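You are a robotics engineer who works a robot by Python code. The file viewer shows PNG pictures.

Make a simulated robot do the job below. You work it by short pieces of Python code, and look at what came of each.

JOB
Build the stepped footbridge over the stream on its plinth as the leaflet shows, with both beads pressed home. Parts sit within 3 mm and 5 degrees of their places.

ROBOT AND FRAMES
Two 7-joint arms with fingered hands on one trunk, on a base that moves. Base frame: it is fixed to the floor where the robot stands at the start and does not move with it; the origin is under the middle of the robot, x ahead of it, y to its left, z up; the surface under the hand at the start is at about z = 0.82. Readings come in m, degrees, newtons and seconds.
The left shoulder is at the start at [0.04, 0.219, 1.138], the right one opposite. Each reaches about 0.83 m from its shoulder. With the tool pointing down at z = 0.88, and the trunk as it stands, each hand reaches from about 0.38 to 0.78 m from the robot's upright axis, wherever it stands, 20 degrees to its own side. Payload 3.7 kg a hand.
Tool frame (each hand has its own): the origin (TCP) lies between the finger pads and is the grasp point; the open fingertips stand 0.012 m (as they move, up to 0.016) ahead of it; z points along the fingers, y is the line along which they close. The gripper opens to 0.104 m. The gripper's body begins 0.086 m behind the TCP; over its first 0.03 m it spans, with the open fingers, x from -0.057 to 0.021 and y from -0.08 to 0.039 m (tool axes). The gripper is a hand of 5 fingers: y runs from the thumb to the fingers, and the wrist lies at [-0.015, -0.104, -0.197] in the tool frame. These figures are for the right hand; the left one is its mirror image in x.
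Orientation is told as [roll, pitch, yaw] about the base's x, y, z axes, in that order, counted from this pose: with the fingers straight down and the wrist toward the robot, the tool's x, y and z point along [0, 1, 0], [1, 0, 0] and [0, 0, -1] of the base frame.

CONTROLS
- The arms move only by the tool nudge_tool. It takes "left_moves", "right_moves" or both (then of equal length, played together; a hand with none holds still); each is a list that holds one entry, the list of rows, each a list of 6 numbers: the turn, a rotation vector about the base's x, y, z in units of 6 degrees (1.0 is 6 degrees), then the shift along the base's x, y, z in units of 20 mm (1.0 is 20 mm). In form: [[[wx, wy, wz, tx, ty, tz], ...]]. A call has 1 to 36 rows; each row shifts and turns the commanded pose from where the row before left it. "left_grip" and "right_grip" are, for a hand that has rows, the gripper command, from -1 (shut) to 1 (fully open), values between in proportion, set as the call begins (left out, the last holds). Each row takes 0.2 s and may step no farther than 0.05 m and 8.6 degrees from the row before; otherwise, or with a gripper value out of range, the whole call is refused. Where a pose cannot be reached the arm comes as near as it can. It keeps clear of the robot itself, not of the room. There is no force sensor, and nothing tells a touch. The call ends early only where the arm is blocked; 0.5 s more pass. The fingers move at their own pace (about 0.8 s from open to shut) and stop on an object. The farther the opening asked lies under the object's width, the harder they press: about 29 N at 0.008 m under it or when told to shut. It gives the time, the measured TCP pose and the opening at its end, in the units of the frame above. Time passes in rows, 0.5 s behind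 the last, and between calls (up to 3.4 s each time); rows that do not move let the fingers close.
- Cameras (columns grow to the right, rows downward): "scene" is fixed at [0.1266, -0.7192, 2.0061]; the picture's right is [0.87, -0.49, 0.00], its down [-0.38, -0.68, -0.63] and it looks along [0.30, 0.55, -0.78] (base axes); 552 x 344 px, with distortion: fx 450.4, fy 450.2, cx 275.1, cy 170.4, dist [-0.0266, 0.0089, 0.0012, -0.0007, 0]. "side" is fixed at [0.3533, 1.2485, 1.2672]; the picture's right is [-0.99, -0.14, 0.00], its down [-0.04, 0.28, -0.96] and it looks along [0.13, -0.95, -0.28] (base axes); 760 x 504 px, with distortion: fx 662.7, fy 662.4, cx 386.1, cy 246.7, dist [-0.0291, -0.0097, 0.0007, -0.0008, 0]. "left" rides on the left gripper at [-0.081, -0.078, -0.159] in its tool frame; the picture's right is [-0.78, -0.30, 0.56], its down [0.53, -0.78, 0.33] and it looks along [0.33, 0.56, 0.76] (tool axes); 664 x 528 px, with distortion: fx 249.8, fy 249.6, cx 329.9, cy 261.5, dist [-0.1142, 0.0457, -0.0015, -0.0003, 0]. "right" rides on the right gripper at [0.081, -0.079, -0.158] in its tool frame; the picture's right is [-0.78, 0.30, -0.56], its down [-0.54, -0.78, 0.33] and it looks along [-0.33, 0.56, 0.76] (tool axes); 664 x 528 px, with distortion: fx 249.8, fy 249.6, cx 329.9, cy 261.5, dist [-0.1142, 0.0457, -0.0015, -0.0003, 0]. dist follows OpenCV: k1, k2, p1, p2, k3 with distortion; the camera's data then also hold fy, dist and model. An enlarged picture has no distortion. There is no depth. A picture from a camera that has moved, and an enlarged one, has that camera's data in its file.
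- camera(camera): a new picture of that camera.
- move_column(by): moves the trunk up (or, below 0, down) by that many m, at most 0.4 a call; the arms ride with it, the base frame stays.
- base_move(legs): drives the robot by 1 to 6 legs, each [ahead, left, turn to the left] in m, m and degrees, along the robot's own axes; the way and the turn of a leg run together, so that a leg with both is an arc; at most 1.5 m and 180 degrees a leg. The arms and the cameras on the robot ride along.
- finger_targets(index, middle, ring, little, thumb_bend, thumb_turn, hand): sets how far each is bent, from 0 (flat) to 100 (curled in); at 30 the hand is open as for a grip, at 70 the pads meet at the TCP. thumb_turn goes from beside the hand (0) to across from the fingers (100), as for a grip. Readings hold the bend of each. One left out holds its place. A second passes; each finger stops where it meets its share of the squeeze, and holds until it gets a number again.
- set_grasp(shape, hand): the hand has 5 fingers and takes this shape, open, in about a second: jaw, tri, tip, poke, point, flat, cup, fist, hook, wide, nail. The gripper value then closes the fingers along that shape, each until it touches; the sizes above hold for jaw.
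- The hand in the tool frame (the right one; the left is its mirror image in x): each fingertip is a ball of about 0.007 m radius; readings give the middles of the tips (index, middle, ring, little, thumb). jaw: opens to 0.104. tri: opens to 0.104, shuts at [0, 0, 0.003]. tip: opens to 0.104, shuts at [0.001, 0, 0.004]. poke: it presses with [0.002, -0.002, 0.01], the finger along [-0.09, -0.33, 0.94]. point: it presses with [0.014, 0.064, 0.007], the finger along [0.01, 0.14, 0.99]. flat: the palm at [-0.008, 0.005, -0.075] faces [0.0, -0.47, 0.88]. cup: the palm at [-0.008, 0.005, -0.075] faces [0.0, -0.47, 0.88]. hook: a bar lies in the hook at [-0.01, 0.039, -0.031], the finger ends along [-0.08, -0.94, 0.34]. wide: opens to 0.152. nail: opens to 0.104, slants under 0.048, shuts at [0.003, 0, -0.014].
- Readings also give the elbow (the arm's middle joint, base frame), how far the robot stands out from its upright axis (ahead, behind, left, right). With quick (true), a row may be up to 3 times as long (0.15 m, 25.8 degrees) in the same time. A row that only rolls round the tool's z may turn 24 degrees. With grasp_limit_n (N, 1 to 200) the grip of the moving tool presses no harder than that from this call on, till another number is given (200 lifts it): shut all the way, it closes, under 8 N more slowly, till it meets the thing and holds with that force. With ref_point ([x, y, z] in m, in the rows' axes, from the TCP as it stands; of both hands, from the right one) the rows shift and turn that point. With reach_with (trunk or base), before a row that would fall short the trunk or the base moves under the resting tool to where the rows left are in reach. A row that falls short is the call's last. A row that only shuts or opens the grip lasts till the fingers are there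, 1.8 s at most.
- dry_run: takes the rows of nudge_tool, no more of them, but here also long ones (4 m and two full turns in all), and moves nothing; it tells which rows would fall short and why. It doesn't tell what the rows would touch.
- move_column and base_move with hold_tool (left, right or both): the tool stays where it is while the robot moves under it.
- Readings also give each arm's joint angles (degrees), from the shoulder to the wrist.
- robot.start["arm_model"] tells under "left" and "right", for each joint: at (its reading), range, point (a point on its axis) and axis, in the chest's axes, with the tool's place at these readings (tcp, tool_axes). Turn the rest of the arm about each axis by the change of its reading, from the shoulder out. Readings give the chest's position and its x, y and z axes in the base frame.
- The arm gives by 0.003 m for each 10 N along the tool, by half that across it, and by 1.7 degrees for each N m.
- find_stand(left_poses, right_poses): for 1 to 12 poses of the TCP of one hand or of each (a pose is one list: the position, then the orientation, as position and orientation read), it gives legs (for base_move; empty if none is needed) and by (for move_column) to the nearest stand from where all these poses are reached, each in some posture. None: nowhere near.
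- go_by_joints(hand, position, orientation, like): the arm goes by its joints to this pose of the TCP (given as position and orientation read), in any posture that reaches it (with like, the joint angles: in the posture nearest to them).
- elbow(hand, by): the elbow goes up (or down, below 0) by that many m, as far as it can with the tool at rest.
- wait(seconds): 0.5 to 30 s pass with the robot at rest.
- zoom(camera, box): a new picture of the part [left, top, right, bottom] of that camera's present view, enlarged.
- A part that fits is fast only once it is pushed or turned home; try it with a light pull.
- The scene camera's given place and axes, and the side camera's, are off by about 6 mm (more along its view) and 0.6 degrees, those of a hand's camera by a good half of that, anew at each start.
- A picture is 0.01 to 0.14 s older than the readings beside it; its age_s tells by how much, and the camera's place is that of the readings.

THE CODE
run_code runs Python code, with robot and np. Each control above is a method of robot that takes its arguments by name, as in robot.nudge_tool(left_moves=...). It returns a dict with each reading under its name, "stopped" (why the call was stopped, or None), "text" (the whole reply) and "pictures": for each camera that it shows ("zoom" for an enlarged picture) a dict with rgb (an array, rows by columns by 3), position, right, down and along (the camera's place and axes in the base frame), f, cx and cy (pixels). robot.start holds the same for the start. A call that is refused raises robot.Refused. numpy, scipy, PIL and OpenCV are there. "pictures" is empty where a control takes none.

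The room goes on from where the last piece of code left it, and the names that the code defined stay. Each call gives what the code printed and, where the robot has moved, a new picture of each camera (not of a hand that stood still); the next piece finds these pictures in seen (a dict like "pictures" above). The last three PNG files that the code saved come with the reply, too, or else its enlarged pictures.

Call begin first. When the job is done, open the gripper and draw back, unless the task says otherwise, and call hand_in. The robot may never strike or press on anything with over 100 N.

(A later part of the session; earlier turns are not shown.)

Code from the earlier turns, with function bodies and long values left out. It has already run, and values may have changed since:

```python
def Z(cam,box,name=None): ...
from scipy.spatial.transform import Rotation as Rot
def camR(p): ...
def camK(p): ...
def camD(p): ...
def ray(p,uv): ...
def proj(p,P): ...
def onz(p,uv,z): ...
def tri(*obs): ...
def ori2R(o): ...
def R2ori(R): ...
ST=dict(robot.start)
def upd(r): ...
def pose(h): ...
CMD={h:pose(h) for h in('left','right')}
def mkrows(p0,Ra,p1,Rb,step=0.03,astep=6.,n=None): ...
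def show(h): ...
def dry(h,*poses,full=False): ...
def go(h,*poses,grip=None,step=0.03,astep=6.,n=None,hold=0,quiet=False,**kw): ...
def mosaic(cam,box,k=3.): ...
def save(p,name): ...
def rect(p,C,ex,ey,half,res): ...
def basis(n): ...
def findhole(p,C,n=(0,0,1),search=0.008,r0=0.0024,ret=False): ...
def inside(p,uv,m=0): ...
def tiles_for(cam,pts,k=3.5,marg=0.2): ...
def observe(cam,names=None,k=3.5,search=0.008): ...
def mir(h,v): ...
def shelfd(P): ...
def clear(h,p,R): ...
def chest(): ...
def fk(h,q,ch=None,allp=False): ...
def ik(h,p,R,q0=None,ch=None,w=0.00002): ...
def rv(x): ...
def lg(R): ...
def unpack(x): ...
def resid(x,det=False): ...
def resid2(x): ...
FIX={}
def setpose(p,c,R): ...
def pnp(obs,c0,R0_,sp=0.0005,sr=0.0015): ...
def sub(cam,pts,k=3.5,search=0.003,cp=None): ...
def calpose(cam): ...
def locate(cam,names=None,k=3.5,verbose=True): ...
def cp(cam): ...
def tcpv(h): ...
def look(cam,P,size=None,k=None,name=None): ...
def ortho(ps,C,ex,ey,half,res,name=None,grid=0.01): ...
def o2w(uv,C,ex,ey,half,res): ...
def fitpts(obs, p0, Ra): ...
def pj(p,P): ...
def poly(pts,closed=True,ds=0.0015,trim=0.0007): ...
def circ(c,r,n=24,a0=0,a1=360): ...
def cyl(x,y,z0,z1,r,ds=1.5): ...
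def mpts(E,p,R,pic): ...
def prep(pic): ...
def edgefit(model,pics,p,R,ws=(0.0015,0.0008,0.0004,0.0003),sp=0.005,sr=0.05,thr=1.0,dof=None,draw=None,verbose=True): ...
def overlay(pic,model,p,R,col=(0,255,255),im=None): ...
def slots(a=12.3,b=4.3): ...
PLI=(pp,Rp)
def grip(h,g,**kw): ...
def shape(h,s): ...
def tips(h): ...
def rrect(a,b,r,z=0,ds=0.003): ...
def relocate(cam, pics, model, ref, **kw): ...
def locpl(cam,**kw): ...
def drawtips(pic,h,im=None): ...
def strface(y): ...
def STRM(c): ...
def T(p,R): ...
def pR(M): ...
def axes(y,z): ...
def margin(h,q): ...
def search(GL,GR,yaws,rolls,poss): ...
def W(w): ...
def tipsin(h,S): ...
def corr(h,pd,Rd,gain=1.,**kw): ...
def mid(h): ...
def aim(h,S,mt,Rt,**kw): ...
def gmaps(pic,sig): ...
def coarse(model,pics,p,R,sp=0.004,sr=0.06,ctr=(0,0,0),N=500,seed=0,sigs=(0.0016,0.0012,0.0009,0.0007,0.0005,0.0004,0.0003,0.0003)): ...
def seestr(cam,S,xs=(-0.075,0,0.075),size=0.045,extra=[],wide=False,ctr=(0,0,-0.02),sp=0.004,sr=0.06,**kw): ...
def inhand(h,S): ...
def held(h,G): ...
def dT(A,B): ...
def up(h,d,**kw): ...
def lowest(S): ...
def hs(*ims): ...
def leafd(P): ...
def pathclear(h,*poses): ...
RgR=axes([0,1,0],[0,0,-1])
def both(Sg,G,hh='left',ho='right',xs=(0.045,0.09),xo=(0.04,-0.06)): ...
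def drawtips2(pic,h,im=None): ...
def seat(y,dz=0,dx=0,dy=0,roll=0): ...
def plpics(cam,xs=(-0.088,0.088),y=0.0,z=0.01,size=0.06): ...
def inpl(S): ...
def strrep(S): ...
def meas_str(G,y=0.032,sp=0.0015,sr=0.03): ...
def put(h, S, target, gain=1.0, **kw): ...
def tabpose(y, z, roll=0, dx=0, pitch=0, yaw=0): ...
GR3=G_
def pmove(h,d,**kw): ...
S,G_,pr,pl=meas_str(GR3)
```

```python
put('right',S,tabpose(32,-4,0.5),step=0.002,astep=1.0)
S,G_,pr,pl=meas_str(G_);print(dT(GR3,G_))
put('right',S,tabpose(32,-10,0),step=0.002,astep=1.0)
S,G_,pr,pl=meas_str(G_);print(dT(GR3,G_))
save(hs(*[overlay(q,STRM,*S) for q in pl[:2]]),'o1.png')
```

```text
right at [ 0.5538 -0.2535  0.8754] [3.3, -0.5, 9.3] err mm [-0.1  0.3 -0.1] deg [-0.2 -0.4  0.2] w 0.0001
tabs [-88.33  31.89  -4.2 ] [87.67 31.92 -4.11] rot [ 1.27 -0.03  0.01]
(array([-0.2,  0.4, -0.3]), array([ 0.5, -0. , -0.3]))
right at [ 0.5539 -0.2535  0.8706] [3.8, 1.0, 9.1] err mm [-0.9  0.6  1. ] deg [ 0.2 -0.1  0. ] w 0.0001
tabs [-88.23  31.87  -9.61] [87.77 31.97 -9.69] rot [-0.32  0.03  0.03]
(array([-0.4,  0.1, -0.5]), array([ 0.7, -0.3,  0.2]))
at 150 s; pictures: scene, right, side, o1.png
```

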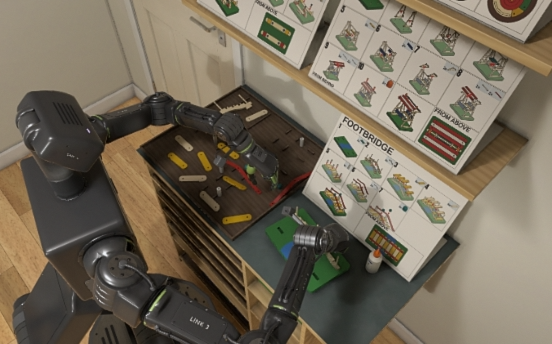

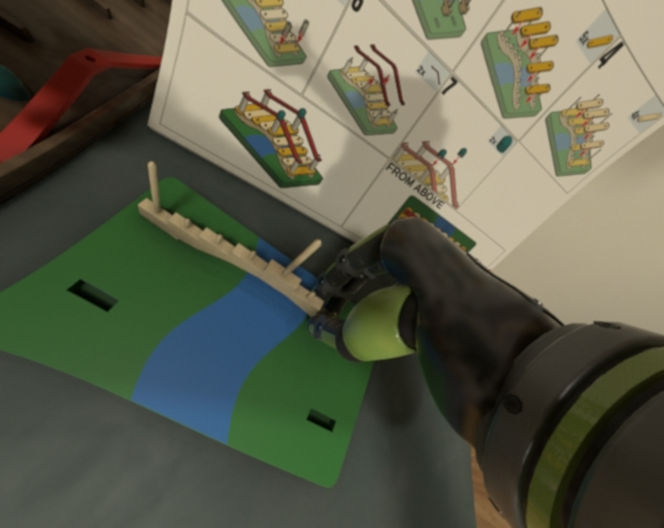

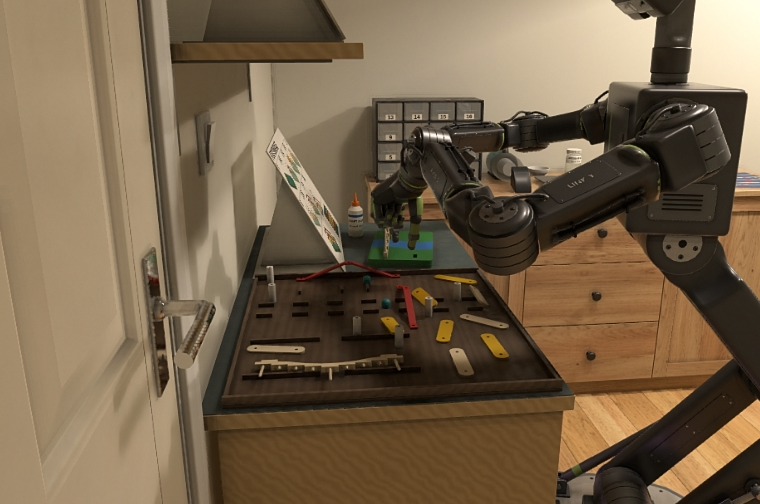

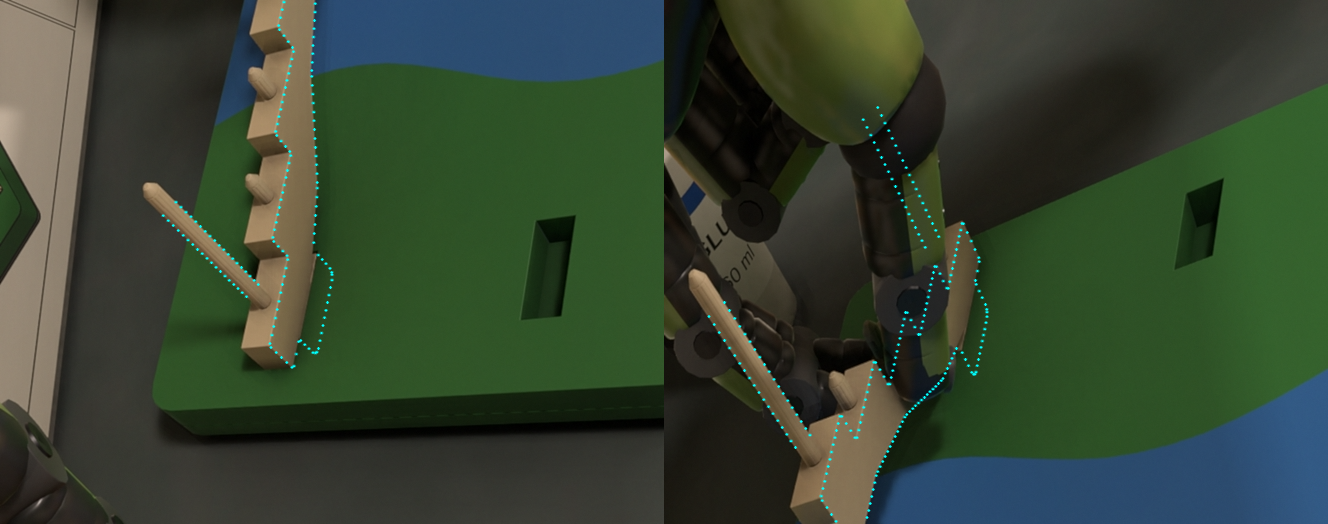

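```python
grip('right',W(0.026))
up('right',0.06,step=0.015)
def meas_free(S,y,cams=('right','left'),**kw):
    ps=[]
    for c in cams: ps+=plpics(c,y=y)+[look(c,S[0]+S[1]@[0,0,0.0],0.05)]
    S=coarse(STRM,ps,*S,sp=0.0007,sr=0.015,ctr=(0,0,-0.044),N=200,sigs=(0.0007,0.0004,0.0003));S=edgefit(STRM,ps,*S,verbose=True);strrep(S);return S,ps
SF,ps=meas_free(S,0.02)
save(hs(*[overlay(q,STRM,*SF) for q in ps[3:5]]),'o1.png')
```

```text
right at [ 0.5534 -0.2558  0.9298] [3.7, 1.1, 9.0] err mm [-1.4 -1.7  0.2] deg [ 0.   0.  -0.1] w 0.0261
edgefit inl 806/1186 med 0.064 mm d [ 0.02  0.04 -0.1 ] [-0.02 -0.1  -0.03]
tabs [-88.19  31.85  -9.6 ] [87.81 31.82 -9.59] rot [ 0.05 -0.   -0.01]
at 153 s; pictures: scene, right, side, o1.png
```

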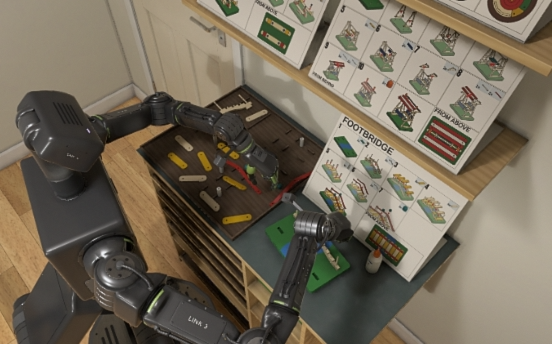

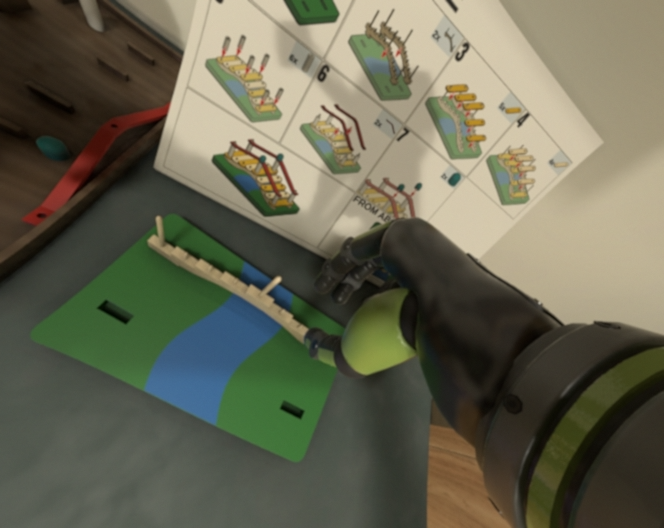

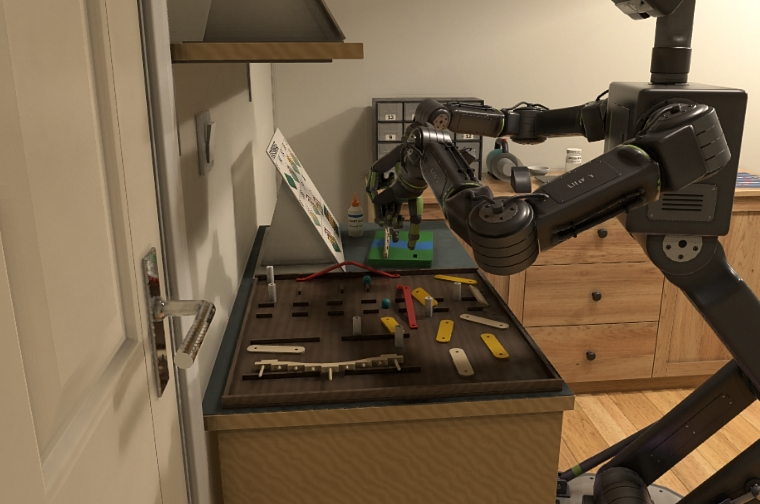

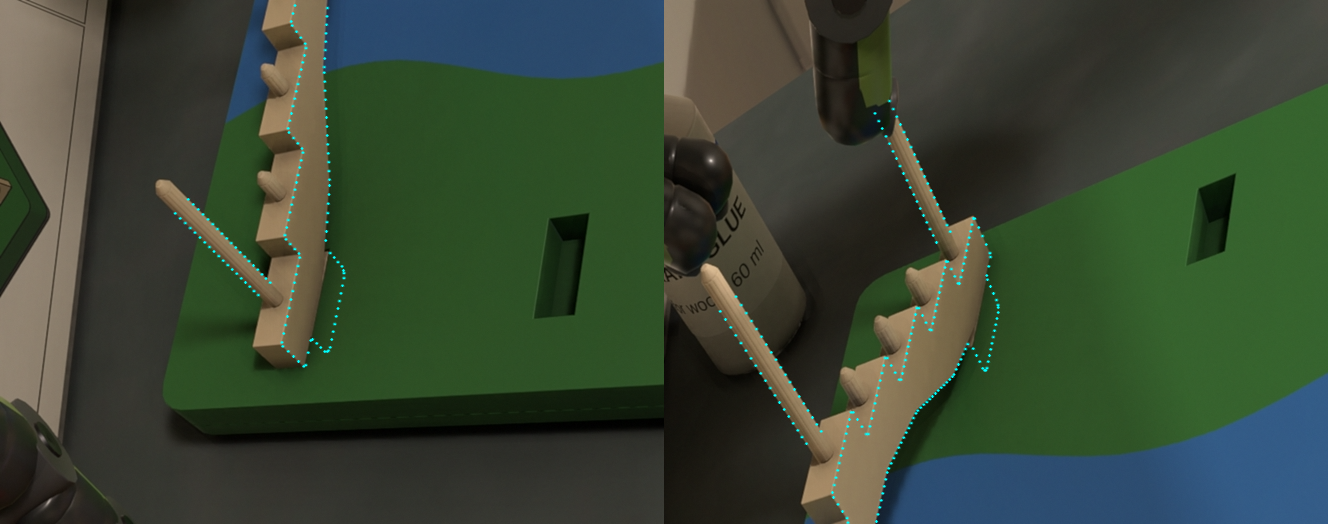

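```python
up('right',0.05)
sz3=look('side',[0.58,0.42,0.84],k=4.2)
sz3c=setpose(Z('side',[235,310,435,400]),*FIX['side'])
cs={(12,0):(329,298),(-12,0):(394,297),(36,-8):(264,293),(-36,-8):(457,288),(60,-16):(200,293),(-60,-16):(519,280),(84,-24):(137,291),(-84,-24):(580,271),(108,-32):(75,288),(-108,-32):(639,261)}
obs=[(np.array([u,-4,w])/1000,sz3c['position'],onz(sz3c,q,0.84)) for (u,w),q in cs.items()]
obs+=[(np.array([u,0,w])/1000,sz3c['position'],onz(sz3c,q,0.84)) for (u,w),q in {(0,48):(363,344),(96,16):(95,331),(-96,16):(624,305)}.items()]
Ra=np.array([[1,0,0],[0,0,-1],[0,1,0.]]).T
p2,R2,e=fitpts(obs,np.array([0.58,0.43,0.84]),Ra);print(p2,R2,e.round(2))
ST2=edgefit(STRM,[sz3],p2,R2);print(ST2)
Rg=axes([0.24,0,1],[0,1,0])
pk=pR(T(*ST2)@T([0.0048,-0.004,-0.0094],Rg));print(pk[0],R2ori(pk[1]),ik('left',*pk,[70,50,-50,100,40,-80,120.]))
w=[([0.46,0.10,0.96],[0,0,-20]),([0.52,0.33,0.94],[0,0,40]),(pk[0]+[0,0,0.06],pk[1])]
pathclear('left',*w);dry('left',*w,pk)
save(overlay(sz3,STRM,*ST2),'o1.png')
```

```text
right at [ 0.5556 -0.2539  0.9808] [3.7, 1.1, 9.0] err mm [0.8 0.2 1.2] deg [ 0.   0.  -0.1] w 0.0261
[0.5447 0.4203 0.8404] [[ 0.9711 -0.0483 -0.2335]
 [ 0.2385  0.1982  0.9507]
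 [ 0.0004 -0.979   0.204 ]] [0.18 0.61 1.   0.4  0.07 0.51 0.16 0.18 0.14 0.64 0.2  0.23 0.7 ]
edgefit inl 314/333 med 0.079 mm d [0.14 0.2  0.51] [-0.48 -0.04  0.08]
(array([0.5449, 0.4205, 0.8409]), array([[ 0.9708, -0.0478, -0.235 ],
       [ 0.2398,  0.19  ,  0.9521],
       [-0.0009, -0.9806,  0.1959]]))
[0.552 0.412 0.843] [  2.7178 -10.9699  90.1133] (array([  66.5,   38.2,  -72.3,   69.8,   29.9, -110.6,  112.2]), 0.0)
left clear shelf 0.101 leaflet 0.134 lowest z 0.888
every row is in reach
left fingertips at the last pose, as now bent (base frame): [[0.554, 0.44, 0.845], [0.547, 0.399, 0.89], [0.532, 0.394, 0.899], [0.52, 0.391, 0.905], [0.554, 0.385, 0.836]]
at 154 s; pictures: scene, right, side, o1.png
```

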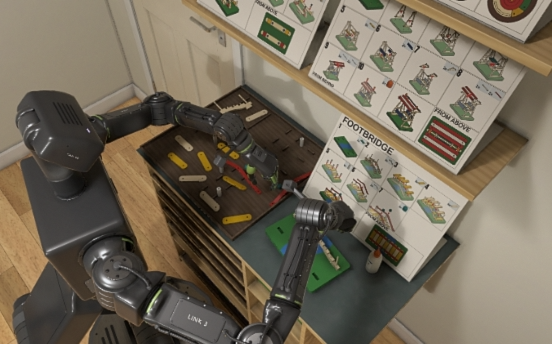

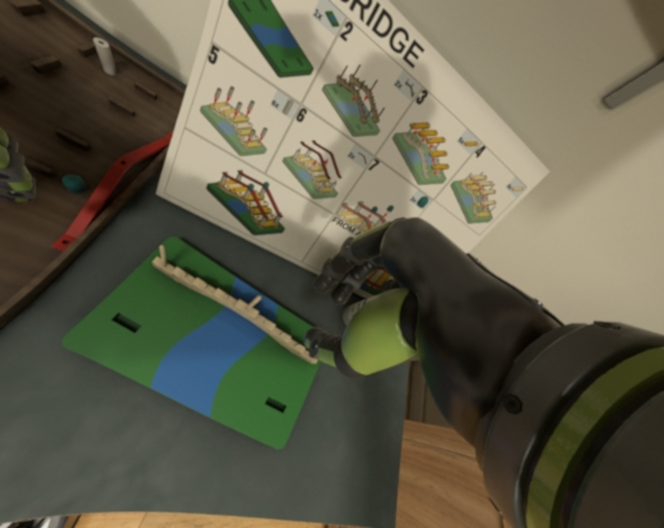

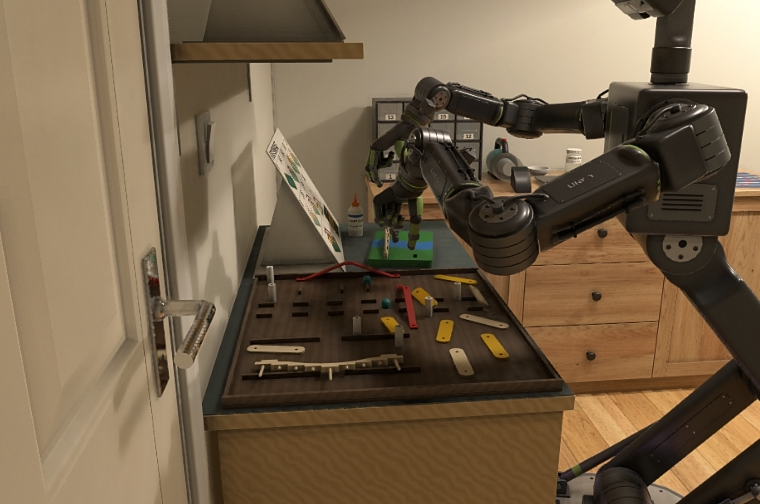

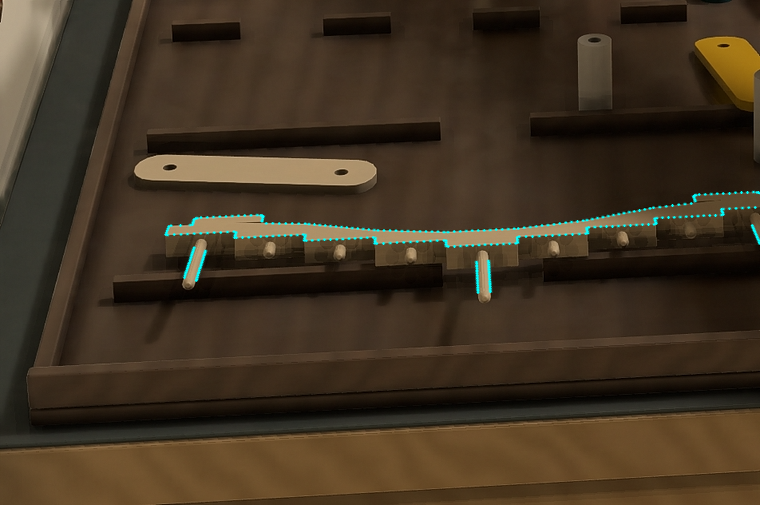

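```python
grip('left',W(0.030))
go('left',*w);show('left')
S,ps=seestr('left',ST2,xs=(0.01,0.075),wide=True,sp=0.002,sr=0.02);print(tipsin('left',S)[[0,4]],S)
aim('left',S,[4.8,-18,-9.4],Rg,step=0.012)
S,ps=seestr('left',S,xs=(0.01,0.075));print(tipsin('left',S)[[0,4]]);show('left')
save(hs(*[drawtips(q,'left',overlay(q,STRM,*S)) for q in ps]),'o1.png')
```

```text
left at [0.5562 0.4125 0.9059] [2.6, -11.1, 90.1] err mm [4.2 0.5 2.9] deg [ 0.1 -0.1 -0. ] w 0.0313
left pos [0.5562 0.4125 0.9059] ori [2.6, -11.1, 90.1] w 0.0313 elbow [0.2882, 0.41, 1.0803] J [76.3, 40.4, -77.4, 73.6, 36.2, -115.6, 111.2]
edgefit inl 327/362 med 0.046 mm d [-0.01 -0.02  0.08] [-0.12 -0.11 -0.03]
[[ 10.8 -59.6  23.8]
 [  0.7 -60.7 -20.6]] (array([0.5479, 0.4213, 0.8429]), array([[ 0.9712, -0.0442, -0.234 ],
       [ 0.2381,  0.1911,  0.9523],
       [ 0.0026, -0.9806,  0.1961]]))
left at [0.5546 0.4102 0.8596] [2.6, -11.2, 90.2] err mm [2.9 0.9 0.1] deg [ 0.3 -0.   0.1] w 0.0313
edgefit inl 273/356 med 0.048 mm d [-0.97  0.12 -2.5 ] [0.3  0.25 0.32]
[[  9.5 -17.1  13.1]
 [ -0.7 -18.4 -31.2]]
left pos [0.5546 0.4102 0.8596] ori [2.6, -11.2, 90.2] w 0.0313 elbow [0.2848, 0.4052, 1.0598] J [71.6, 39.1, -77.5, 71.6, 34.6, -111.8, 113.8]
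at 162 s; pictures: scene, left, side, o1.png
```

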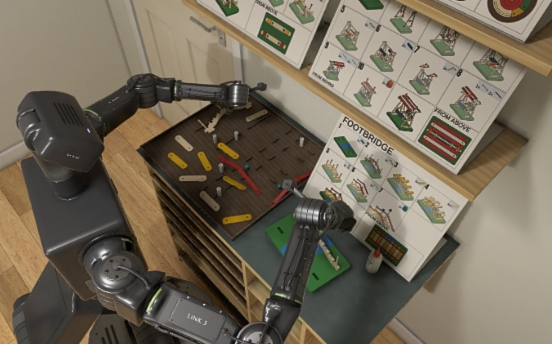

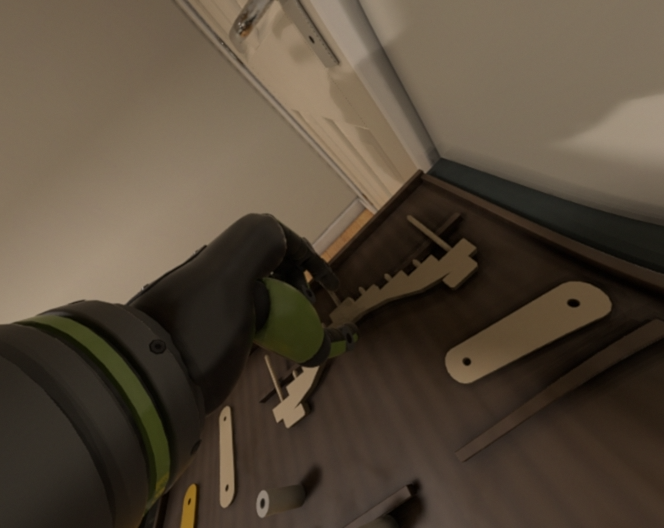

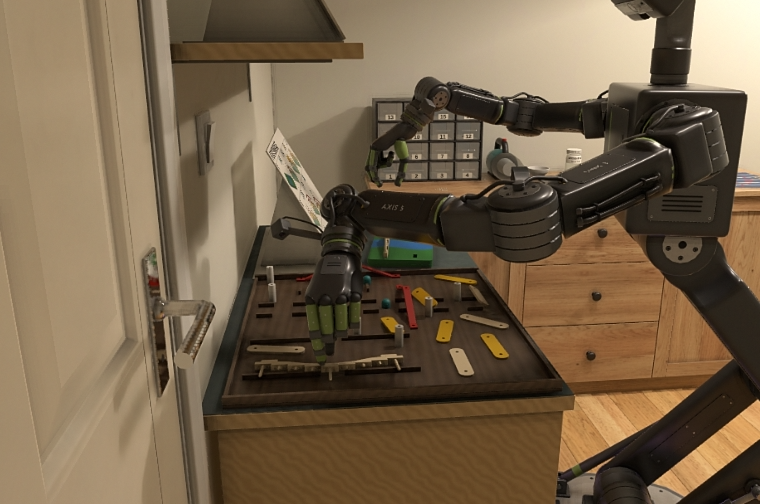

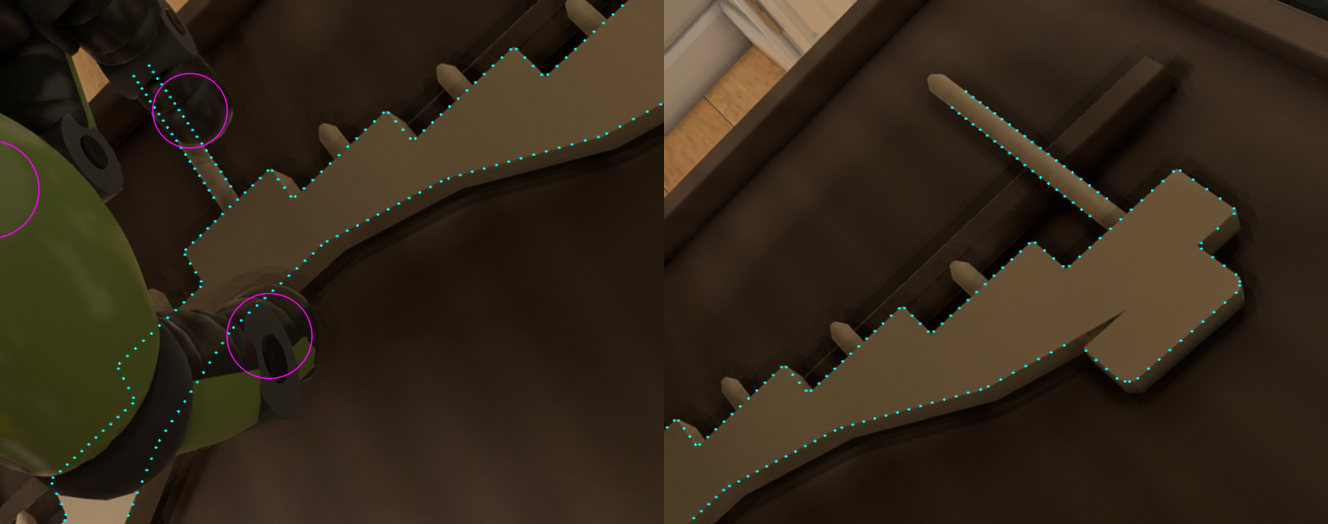

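```python
aim('left',S,[4.8,-1.2,-9.4],Rg,step=0.006)
S,ps=seestr('left',S,xs=(0.01,0.075));tp=tipsin('left',S)[[0,4]];print(tp)
if np.abs(tp.mean(0)-[4.8,-1.2,-9.4]).max()>1.0:
    aim('left',S,[4.8,-1.2,-9.4],Rg,gain=0.7);S,ps=seestr('left',S,xs=(0.01,0.075));tp=tipsin('left',S)[[0,4]];print(tp)
if np.abs(tp.mean(0)-[4.8,-1.2,-9.4]).max()<1.5:
    grip('left',-1,grasp_limit_n=8)
    S,ps=seestr('left',S,xs=(0.02,0.08,-0.08),wide=True,sp=0.002,sr=0.04);G0=inhand('left',S);print(tipsin('left',S)[[0,4]],ST['left_gripper_width'],lowest(S))
    up('left',0.016,step=0.008)
    S,ps=seestr('left',held('left',G0),xs=(0.02,0.08,-0.08),wide=True,sp=0.002,sr=0.08);G1=inhand('left',S);print(dT(G0,G1),tipsin('left',S)[[0,4]],ST['left_gripper_width'],lowest(S))
save(drawtips(ps[0],'left',overlay(ps[0],STRM,*S)),'o1.png')
```

```text
left at [0.5551 0.4117 0.8449] [2.6, -11.2, 90.2] err mm [ 3.7 -0.6  1.7] deg [ 0.2 -0.2 -0. ] w 0.0313
edgefit inl 290/355 med 0.045 mm d [ 0.82 -0.74  0.91] [ 0.03 -0.05 -0.  ]
[[  9.7  -1.3  12.2]
 [ -0.5  -2.6 -32.1]]
edgefit inl 383/506 med 0.045 mm d [-0.04 -0.04  0.11] [-0.06 -0.14 -0.09]
[[  7.6  -2.6   5.3]
 [  2.4  -3.6 -23. ]] 0.0169 0.4440738840881808
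left at [0.5526 0.4103 0.8608] [2.6, -11.2, 90.1] err mm [ 1.2 -2.   1.6] deg [ 0.2 -0.2 -0.1] w 0.0168
edgefit inl 389/513 med 0.048 mm d [-0.01 -0.03  0.1 ] [-0.04 -0.08 -0.05]
(array([0.4, 0.1, 0.5]), array([-0. ,  3.1, -0.3])) [[  6.9  -2.6   5.2]
 [  3.2  -3.6 -23.3]] 0.0168 15.863210040585995
at 165 s; pictures: scene, left, side, o1.png
```

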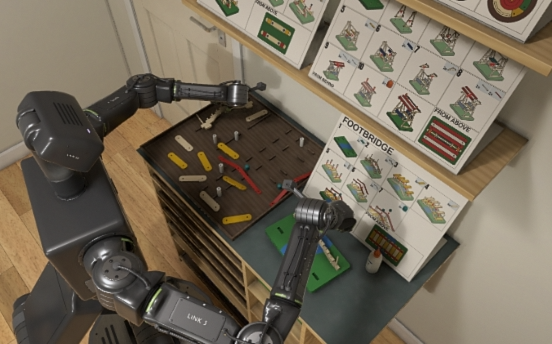

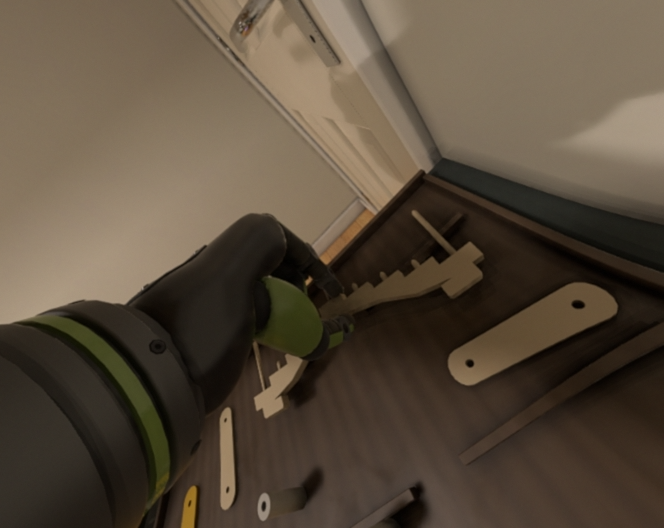

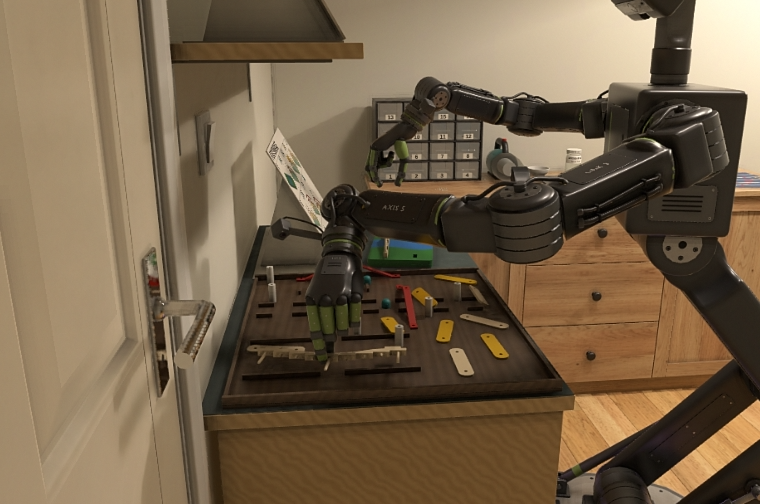

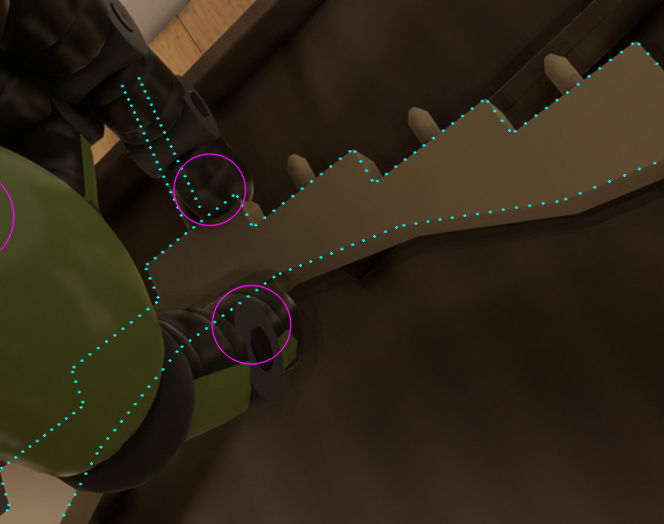

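```python
print(tips('left')[[0,4]])
up('left',-0.0155,step=0.006)
grip('left',W(0.030))
S,ps=seestr('left',S if False else held('left',G1),xs=(0.02,0.08,-0.08),wide=True,sp=0.002,sr=0.04);print(tipsin('left',S)[[0,4]],tips('left')[[0,4]],lowest(S))
aim('left',S,[4.8,0.3,-9.4],Rg)
S,ps=seestr('left',S,xs=(0.02,0.08,-0.08));tp=tipsin('left',S)[[0,4]];print(tp)
if np.abs(tp.mean(0)-[4.8,0.3,-9.4]).max()>1.0:
    aim('left',S,[4.8,0.3,-9.4],Rg,gain=0.7);S,ps=seestr('left',S,xs=(0.01,0.075));tp=tipsin('left',S)[[0,4]];print(tp)
if np.abs(tp.mean(0)-[4.8,0.3,-9.4]).max()<1.5:
    grip('left',-1,grasp_limit_n=8)
    S,ps=seestr('left',S,xs=(0.02,0.08,-0.08),wide=True,sp=0.002,sr=0.04);G0=inhand('left',S);print(tipsin('left',S)[[0,4]],ST['left_gripper_width'],lowest(S))
    up('left',0.016,step=0.008)
    upd(robot.wait(seconds=2))
    S,ps=seestr('left',held('left',G0),xs=(0.02,0.08,-0.08),wide=True,sp=0.002,sr=0.08);G1=inhand('left',S);print(dT(G0,G1),tipsin('left',S)[[0,4]],ST['left_gripper_width'],lowest(S))
save(drawtips(ps[0],'left',overlay(ps[0],STRM,*S)),'o1.png')
```

```text
[[-0.0005  0.0142  0.0033]
 [-0.0001 -0.0146  0.0017]]
left at [0.5533 0.4133 0.8457] [2.6, -11.2, 90.2] err mm [1.9 1.  2. ] deg [ 0.2 -0.2 -0. ] w 0.016
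edgefit inl 386/519 med 0.044 mm d [-0.04  0.    0.05] [-0.06 -0.1  -0.06]
[[  6.6  -3.3  12.8]
 [  0.9  -2.  -31.8]] [[ 0.0005  0.0224  0.0039]
 [ 0.0006 -0.0226  0.0034]] 0.3451917575876262
left at [0.5532 0.4112 0.8438] [3.3, -8.5, 83.9] err mm [ 0.9 -1.8  3. ] deg [-0.  -0.  -0.1] w 0.0302
edgefit inl 388/508 med 0.045 mm d [ 0.55 -2.04  0.57] [-0.07  0.01 -0.19]
[[  9.6   0.1  12.1]
 [ -1.   -0.5 -31.7]]
edgefit inl 383/509 med 0.044 mm d [-0.04 -0.02  0.07] [-0.09 -0.1  -0.06]
[[  8.6   0.8   5. ]
 [  1.9  -0.9 -23.1]] 0.0152 1.1943331984083372
left at [0.5547 0.4132 0.8584] [3.2, -8.5, 84.0] err mm [2.4 0.2 1.6] deg [-0.1 -0.1  0. ] w 0.0133
edgefit inl 375/517 med 0.046 mm d [-0.03 -0.03  0.08] [-0.01 -0.07 -0.04]
(array([1. , 0.5, 0.6]), array([-1.3,  1.6, -0.4])) [[  7.4   0.3   4.7]
 [  2.9  -0.5 -23.9]] 0.0128 16.279306285621686
at 172 s; pictures: scene, left, side, o1.png
```

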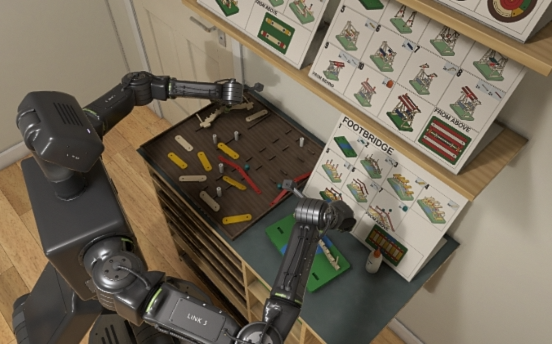

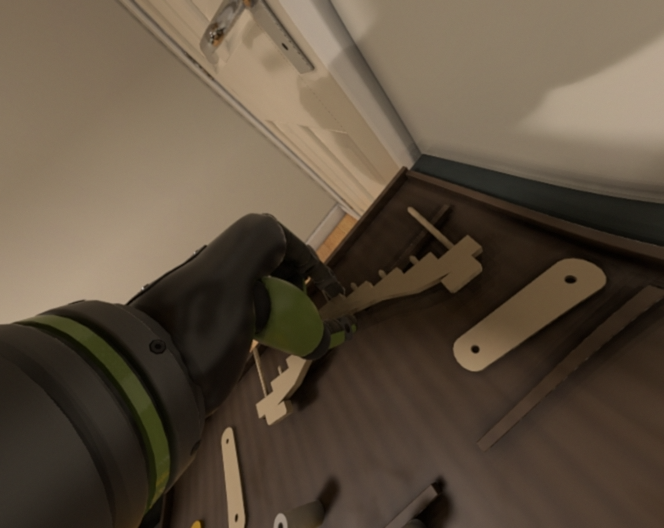

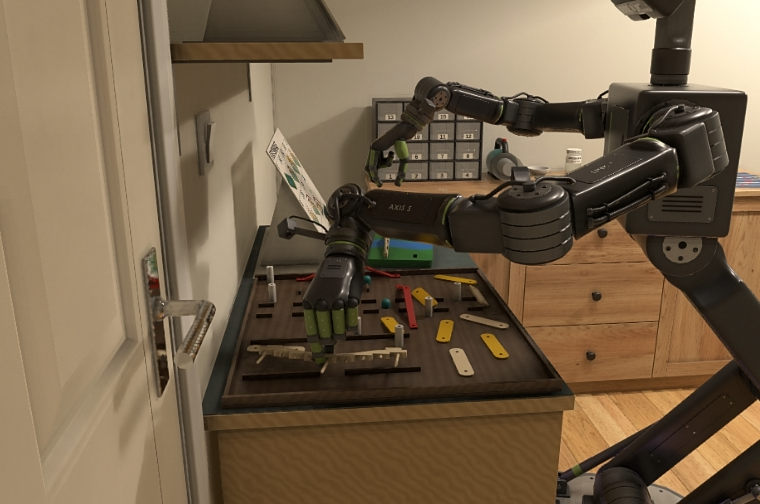

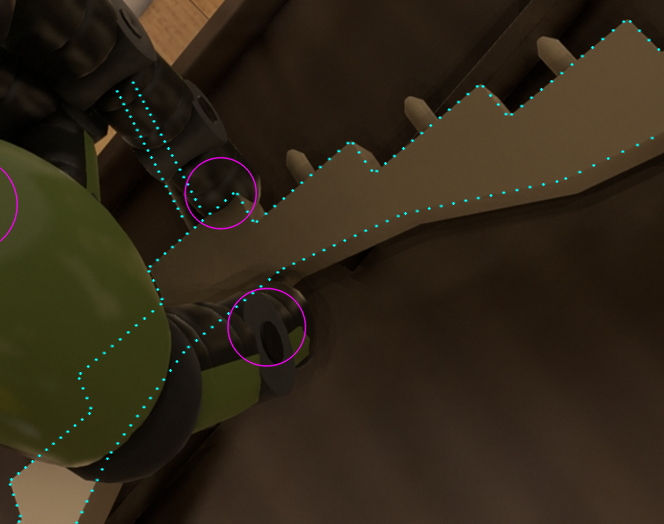

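```python
GLh=np.linalg.inv(G1)
HO=T((0.45,-0.01,0.995),Rot.from_euler('xz',[-86,-163],degrees=True).as_matrix())
GRa=T([0.043,0,-0.0175],axes([0,1,0],[0,0,-1]))
pl_=pR(HO@GLh); pr_=pR(HO@GRa); pre=(pr_[0]-pr_[1][:,2]*0.11,pr_[1])
wl=[(CMD['left'][0]+[-0.01,0,0.05],None),([0.52,0.36,0.93],[0,0,45]),([0.50,0.22,0.95],[0,0,-10]),pl_]
wr=[([0.49,-0.24,1.02],[0,0,10]),([0.46,-0.2,1.02],pre[1])]
a=pathclear('right',*wr,pre);b=pathclear('left',*wl)
r1=dry('right',*wr,pre,pr_);r2=dry('left',*[(p_,CMD['left'][1] if R_ is None else R_) for p_,R_ in wl])
if min(a[:2]+b[:2])>0.02 and 'every row' in r1['text'] and 'every row' in r2['text']:
    go('right',*wr)
    go('left',*wl,step=0.02,astep=4)
    go('right',pre)
    S,ps,S2,ps2=both(None,G1);G4=inhand('left',S);print(dT(G1,G4),tipsin('left',S)[[0,4]],ST['left_gripper_width'],tipsin('right',S2)[[0,1,4]],tipsin('right',S)[[0,1,4]])
    save(hs(*[drawtips(q,'right',overlay(q,STRM,*S2)) for q in ps2]),'o1.png')
```

```text
right clear shelf 0.093 leaflet 0.145 lowest z 0.941
left clear shelf 0.102 leaflet 0.217 lowest z 0.842
every row is in reach
right fingertips at the last pose, as now bent (base frame): [[0.412, -0.001, 0.973], [0.395, -0.006, 0.973], [0.396, -0.066, 1.005], [0.387, -0.075, 1.006], [0.403, -0.001, 1.014]]
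every row is in reach
left fingertips at the last pose, as now bent (base frame): [[0.446, -0.018, 0.996], [0.451, 0.003, 1.058], [0.467, 0.009, 1.064], [0.478, 0.012, 1.071], [0.443, 0.011, 0.995]]
right at [ 0.4612 -0.1993  1.0204] [1.2, 85.9, -71.5] err mm [1.2 0.7 0.4] deg [-0.1 -0.1  0.3] w 0.026
left at [ 0.4478 -0.0058  0.9975] [1.9, -4.6, -82.4] err mm [ 4.3 -1.9 -0.7] deg [ 0.  -0.1 -0. ] w 0.0136
right at [ 0.4351 -0.1093  1.0023] [1.2, 86.0, -71.6] err mm [-0.8  1.5  0.8] deg [ 0.  -0.1  0.2] w 0.026
(array([-0.4, -0.1,  0.4]), array([ 0.7,  0.9, -0.1])) [[  7.8   0.4   4.4]
 [  3.6  -0.7 -22.9]] 0.0136 [[ 37.4  21.4  84.4]
 [ 56.   20.7  84.6]
 [ 47.4 -20.3  86.3]] [[ 36.9  19.8  84.1]
 [ 55.5  19.1  84.3]
 [ 47.  -21.9  86.2]]
at 192 s; pictures: scene, right, left, side, o1.png
```

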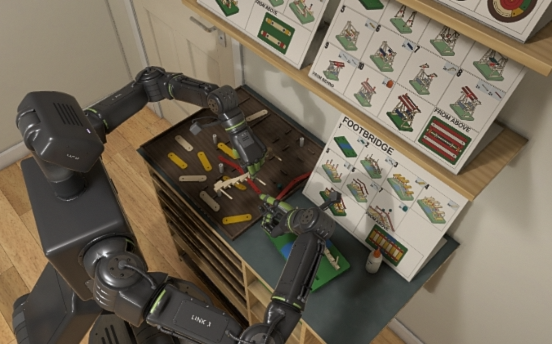

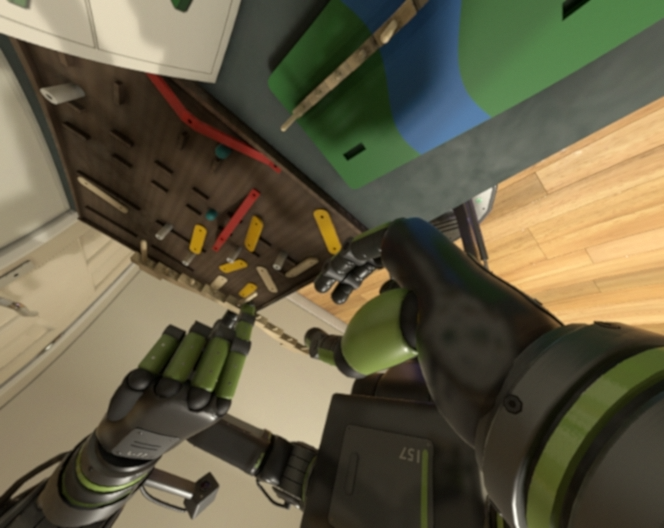

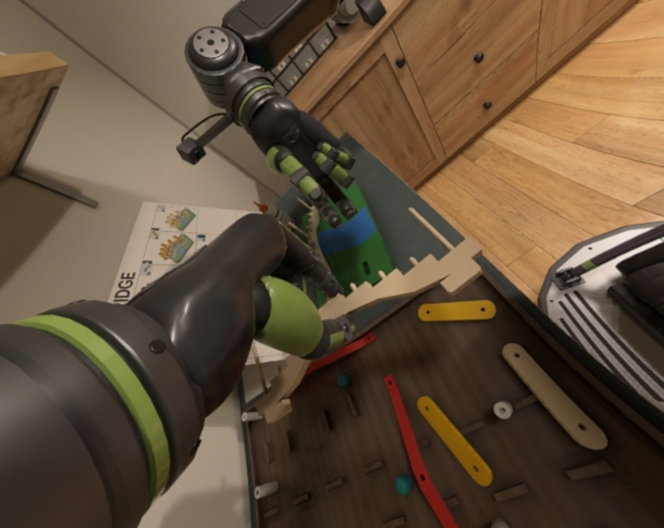

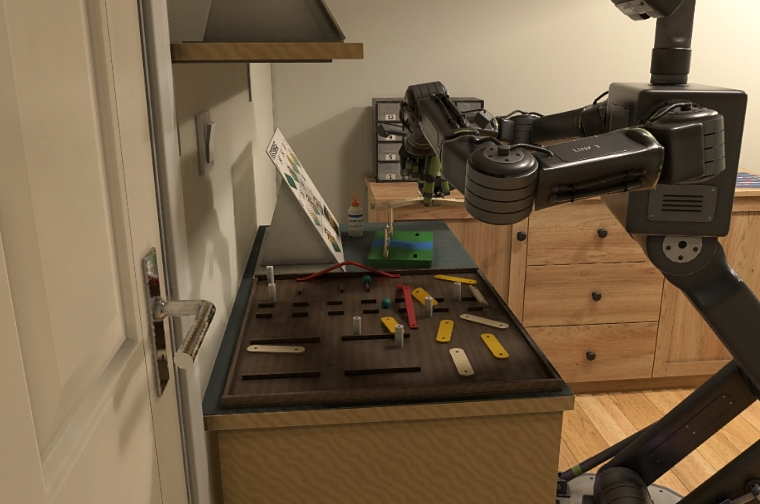

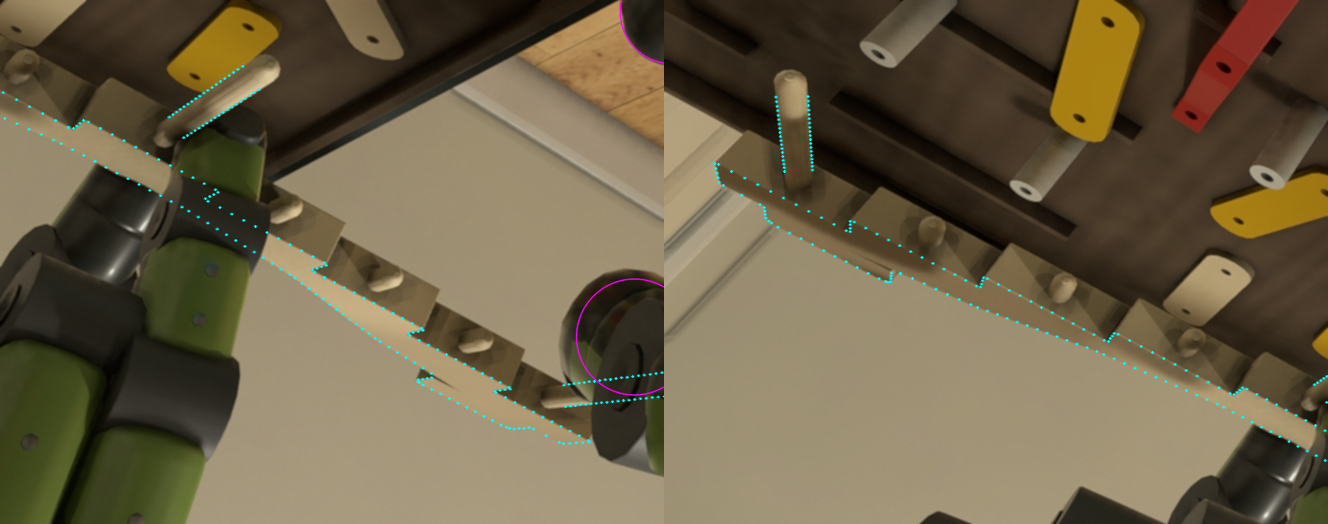

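```python
aim('right',S2,[43,0,10],RgR,step=0.015)
S,ps,S2,ps2=both(S,G4);print(tipsin('right',S).tolist()[0],tipsin('right',S2)[[0,1,4]].tolist())
aim('right',S2,[43,0,-21],RgR,step=0.008)
S,ps,S2,ps2=both(S,G4);tp=tipsin('right',S2)[[0,1,4]];print(tipsin('right',S)[[0,1,4]].tolist(),tp.tolist(),dT(G4,inhand('left',S)))
m_=((tp[0]+tp[1])/2+tp[2])/2
if np.abs(m_-[43,0,-21]).max()>0.8:
    aim('right',S2,[43,0,-21],RgR,gain=0.8)
    S,ps,S2,ps2=both(S,G4);tp=tipsin('right',S2)[[0,1,4]];print(tp.tolist());m_=((tp[0]+tp[1])/2+tp[2])/2
if np.abs(m_-[43,0,-21]).max()<1.8:
    grip('right',-1,grasp_limit_n=12);print(ST['right_gripper_width'])
    S,ps,S2,ps2=both(S,G4);print(tipsin('right',S)[[0,1,4]].tolist(),tipsin('right',S2)[[0,1,4]].tolist(),dT(G4,inhand('left',S)))
save(hs(drawtips(ps[0],'right',overlay(ps[0],STRM,*S))),'o1.png')
```

```text
right at [ 0.4192 -0.0378  0.996 ] [-0.6, 85.5, -74.6] err mm [ 0.3 -0.4 -0. ] deg [-0.  -0.2  0.2] w 0.026
[32.1, 20.3, 11.4] [[32.1, 20.3, 10.8], [50.7, 19.6, 10.5], [42.0, -21.5, 12.0]]
right at [ 0.4093 -0.0055  0.9944] [-1.0, 85.4, -75.1] err mm [0.6 1.4 1.6] deg [-0.3 -0.3 -0.1] w 0.026
[[32.4, 20.2, -21.1], [51.0, 19.4, -21.4], [42.3, -21.6, -19.7]] [[33.6, 20.8, -21.7], [52.2, 20.0, -22.0], [43.5, -21.0, -20.5]] (array([ 0., -0., -0.]), array([-0.,  0., -0.]))
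0.005
[[32.2, 8.8, -20.8], [50.3, 9.3, -21.3], [41.8, -8.9, -20.8]] [[33.4, 9.8, -21.6], [51.5, 10.4, -22.0], [43.1, -7.8, -21.6]] (array([0.6, 0.6, 0.8]), array([-2.2,  0.6, -2.7]))
at 196 s; pictures: scene, right, side, o1.png
```

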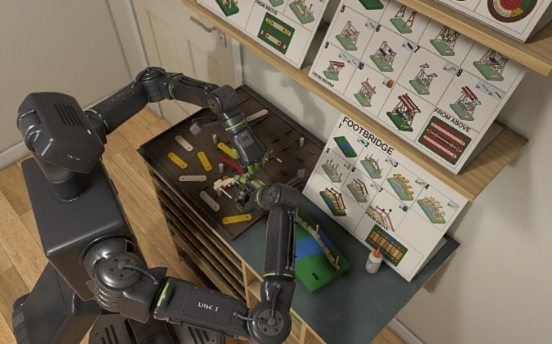

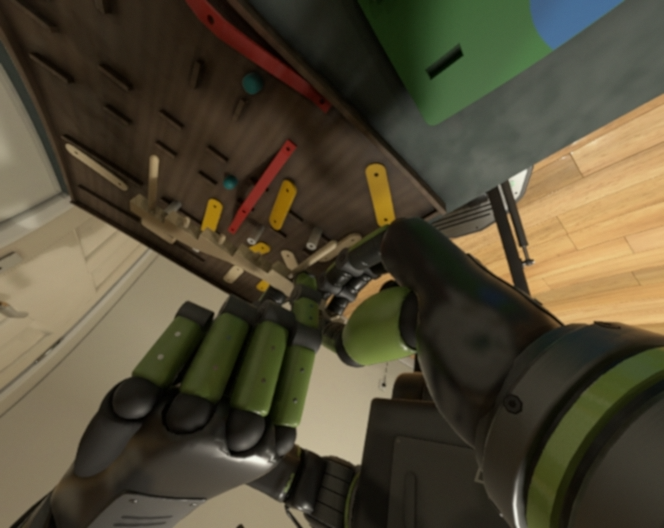

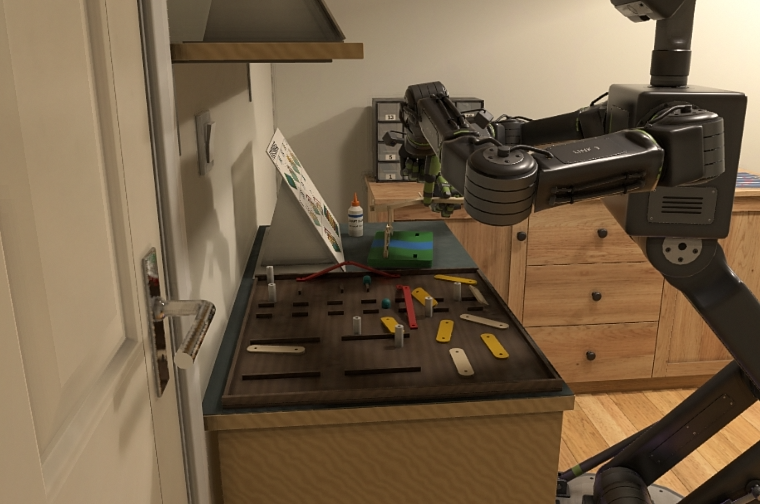

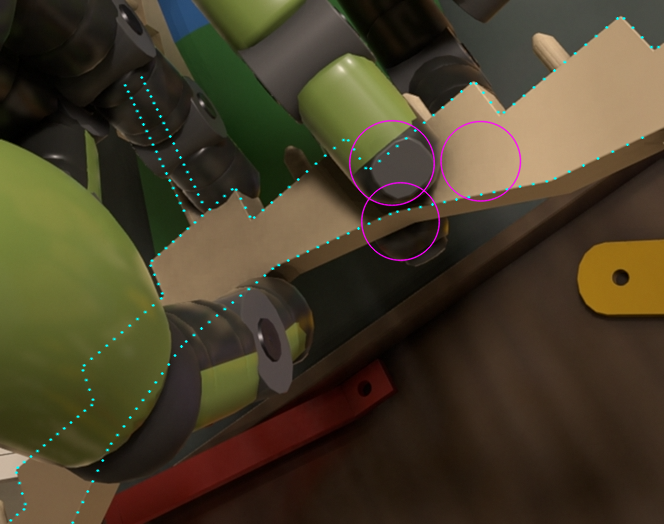

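```python
GR0=inhand('right',S2)
grip('left',W(0.04))
go('left',(CMD['left'][0]-CMD['left'][1][:,2]*0.03,None),step=0.01)
go('left',(CMD['left'][0]+[0,0.11,-0.02],None))
S,ps=seestr('right',held('right',GR0),xs=(0.0,-0.07),wide=True,sp=0.002,sr=0.08,ctr=(0.043,0,-0.02));GR1=inhand('right',S);print(dT(GR0,GR1),tipsin('right',S)[[0,1,4]].tolist())
tg=pR(seat(-0.032,0.035)@np.linalg.inv(GR1))
w1=(np.array([0.44,-0.16,1.02]),CMD['right'][1]);w2=(tg[0]+[-0.02,0,0.10],tg[1])
a=pathclear('right',w1,w2,tg)
go('right',w1,w2,tg,step=0.02,astep=4)
OBS=([0.47,0.0,0.91],[0,0,-50]);go('left',OBS)
upd(robot.wait(seconds=3))
S,ps=seestr('right',held('right',GR1),xs=(0.0,-0.07),wide=True,sp=0.002,sr=0.08,ctr=(0.043,0,-0.02));GR2=inhand('right',S);print(dT(GR1,GR2),tipsin('right',S)[[0,1,4]].tolist())
S,GR2,pr,pl=meas_str(GR2,y=0.0)
save(hs(*[overlay(q,STRM,*S) for q in pl[:2]]),'o1.png')
```

```text
left at [ 0.4445 -0.003   1.0279] [1.7, -4.6, -82.3] err mm [ 2.2 -1.3 -0.2] deg [-0.   0.1  0.1] w 0.0411
left at [0.4445 0.1049 1.0063] [1.7, -4.6, -82.3] err mm [ 2.2 -3.4 -1.8] deg [-0.   0.1  0.1] w 0.0411
edgefit inl 317/385 med 0.046 mm d [ 0.3  -0.72  0.5 ] [-0.    0.22  0.21]
(array([0.1, 0.5, 0.2]), array([-0.4, -0.5, -1.2])) [[32.3, 9.7, -23.2], [50.6, 9.9, -22.3], [42.9, -7.3, -22.2]]
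right clear shelf 0.109 leaflet 0.165 lowest z 0.888
right at [ 0.4921 -0.2543  0.9034] [-0.1, -2.8, 8.4] err mm [0.4 2.5 0.6] deg [-0.1 -0.   0.3] w 0.0043
left at [ 0.4732 -0.0021  0.9103] [-0.2, 0.2, -49.9] err mm [ 3.2 -2.1  0.3] deg [0.  0.3 0.1] w 0.0411
edgefit inl 268/386 med 0.048 mm d [-0.15  0.05 -0.01] [-0.11 -0.12 -0.09]
(array([-0.2, -1.7, -1.2]), array([ 1. , -0.3,  2.6])) [[32.6, 9.6, -21.0], [51.2, 8.8, -21.7], [42.7, -8.0, -21.2]]
tabs [-89.13 -36.71  24.24] [ 86.64 -27.77  25.12] rot [ 1.14 -0.26  2.92]
at 215 s; pictures: scene, right, left, side, o1.png
```

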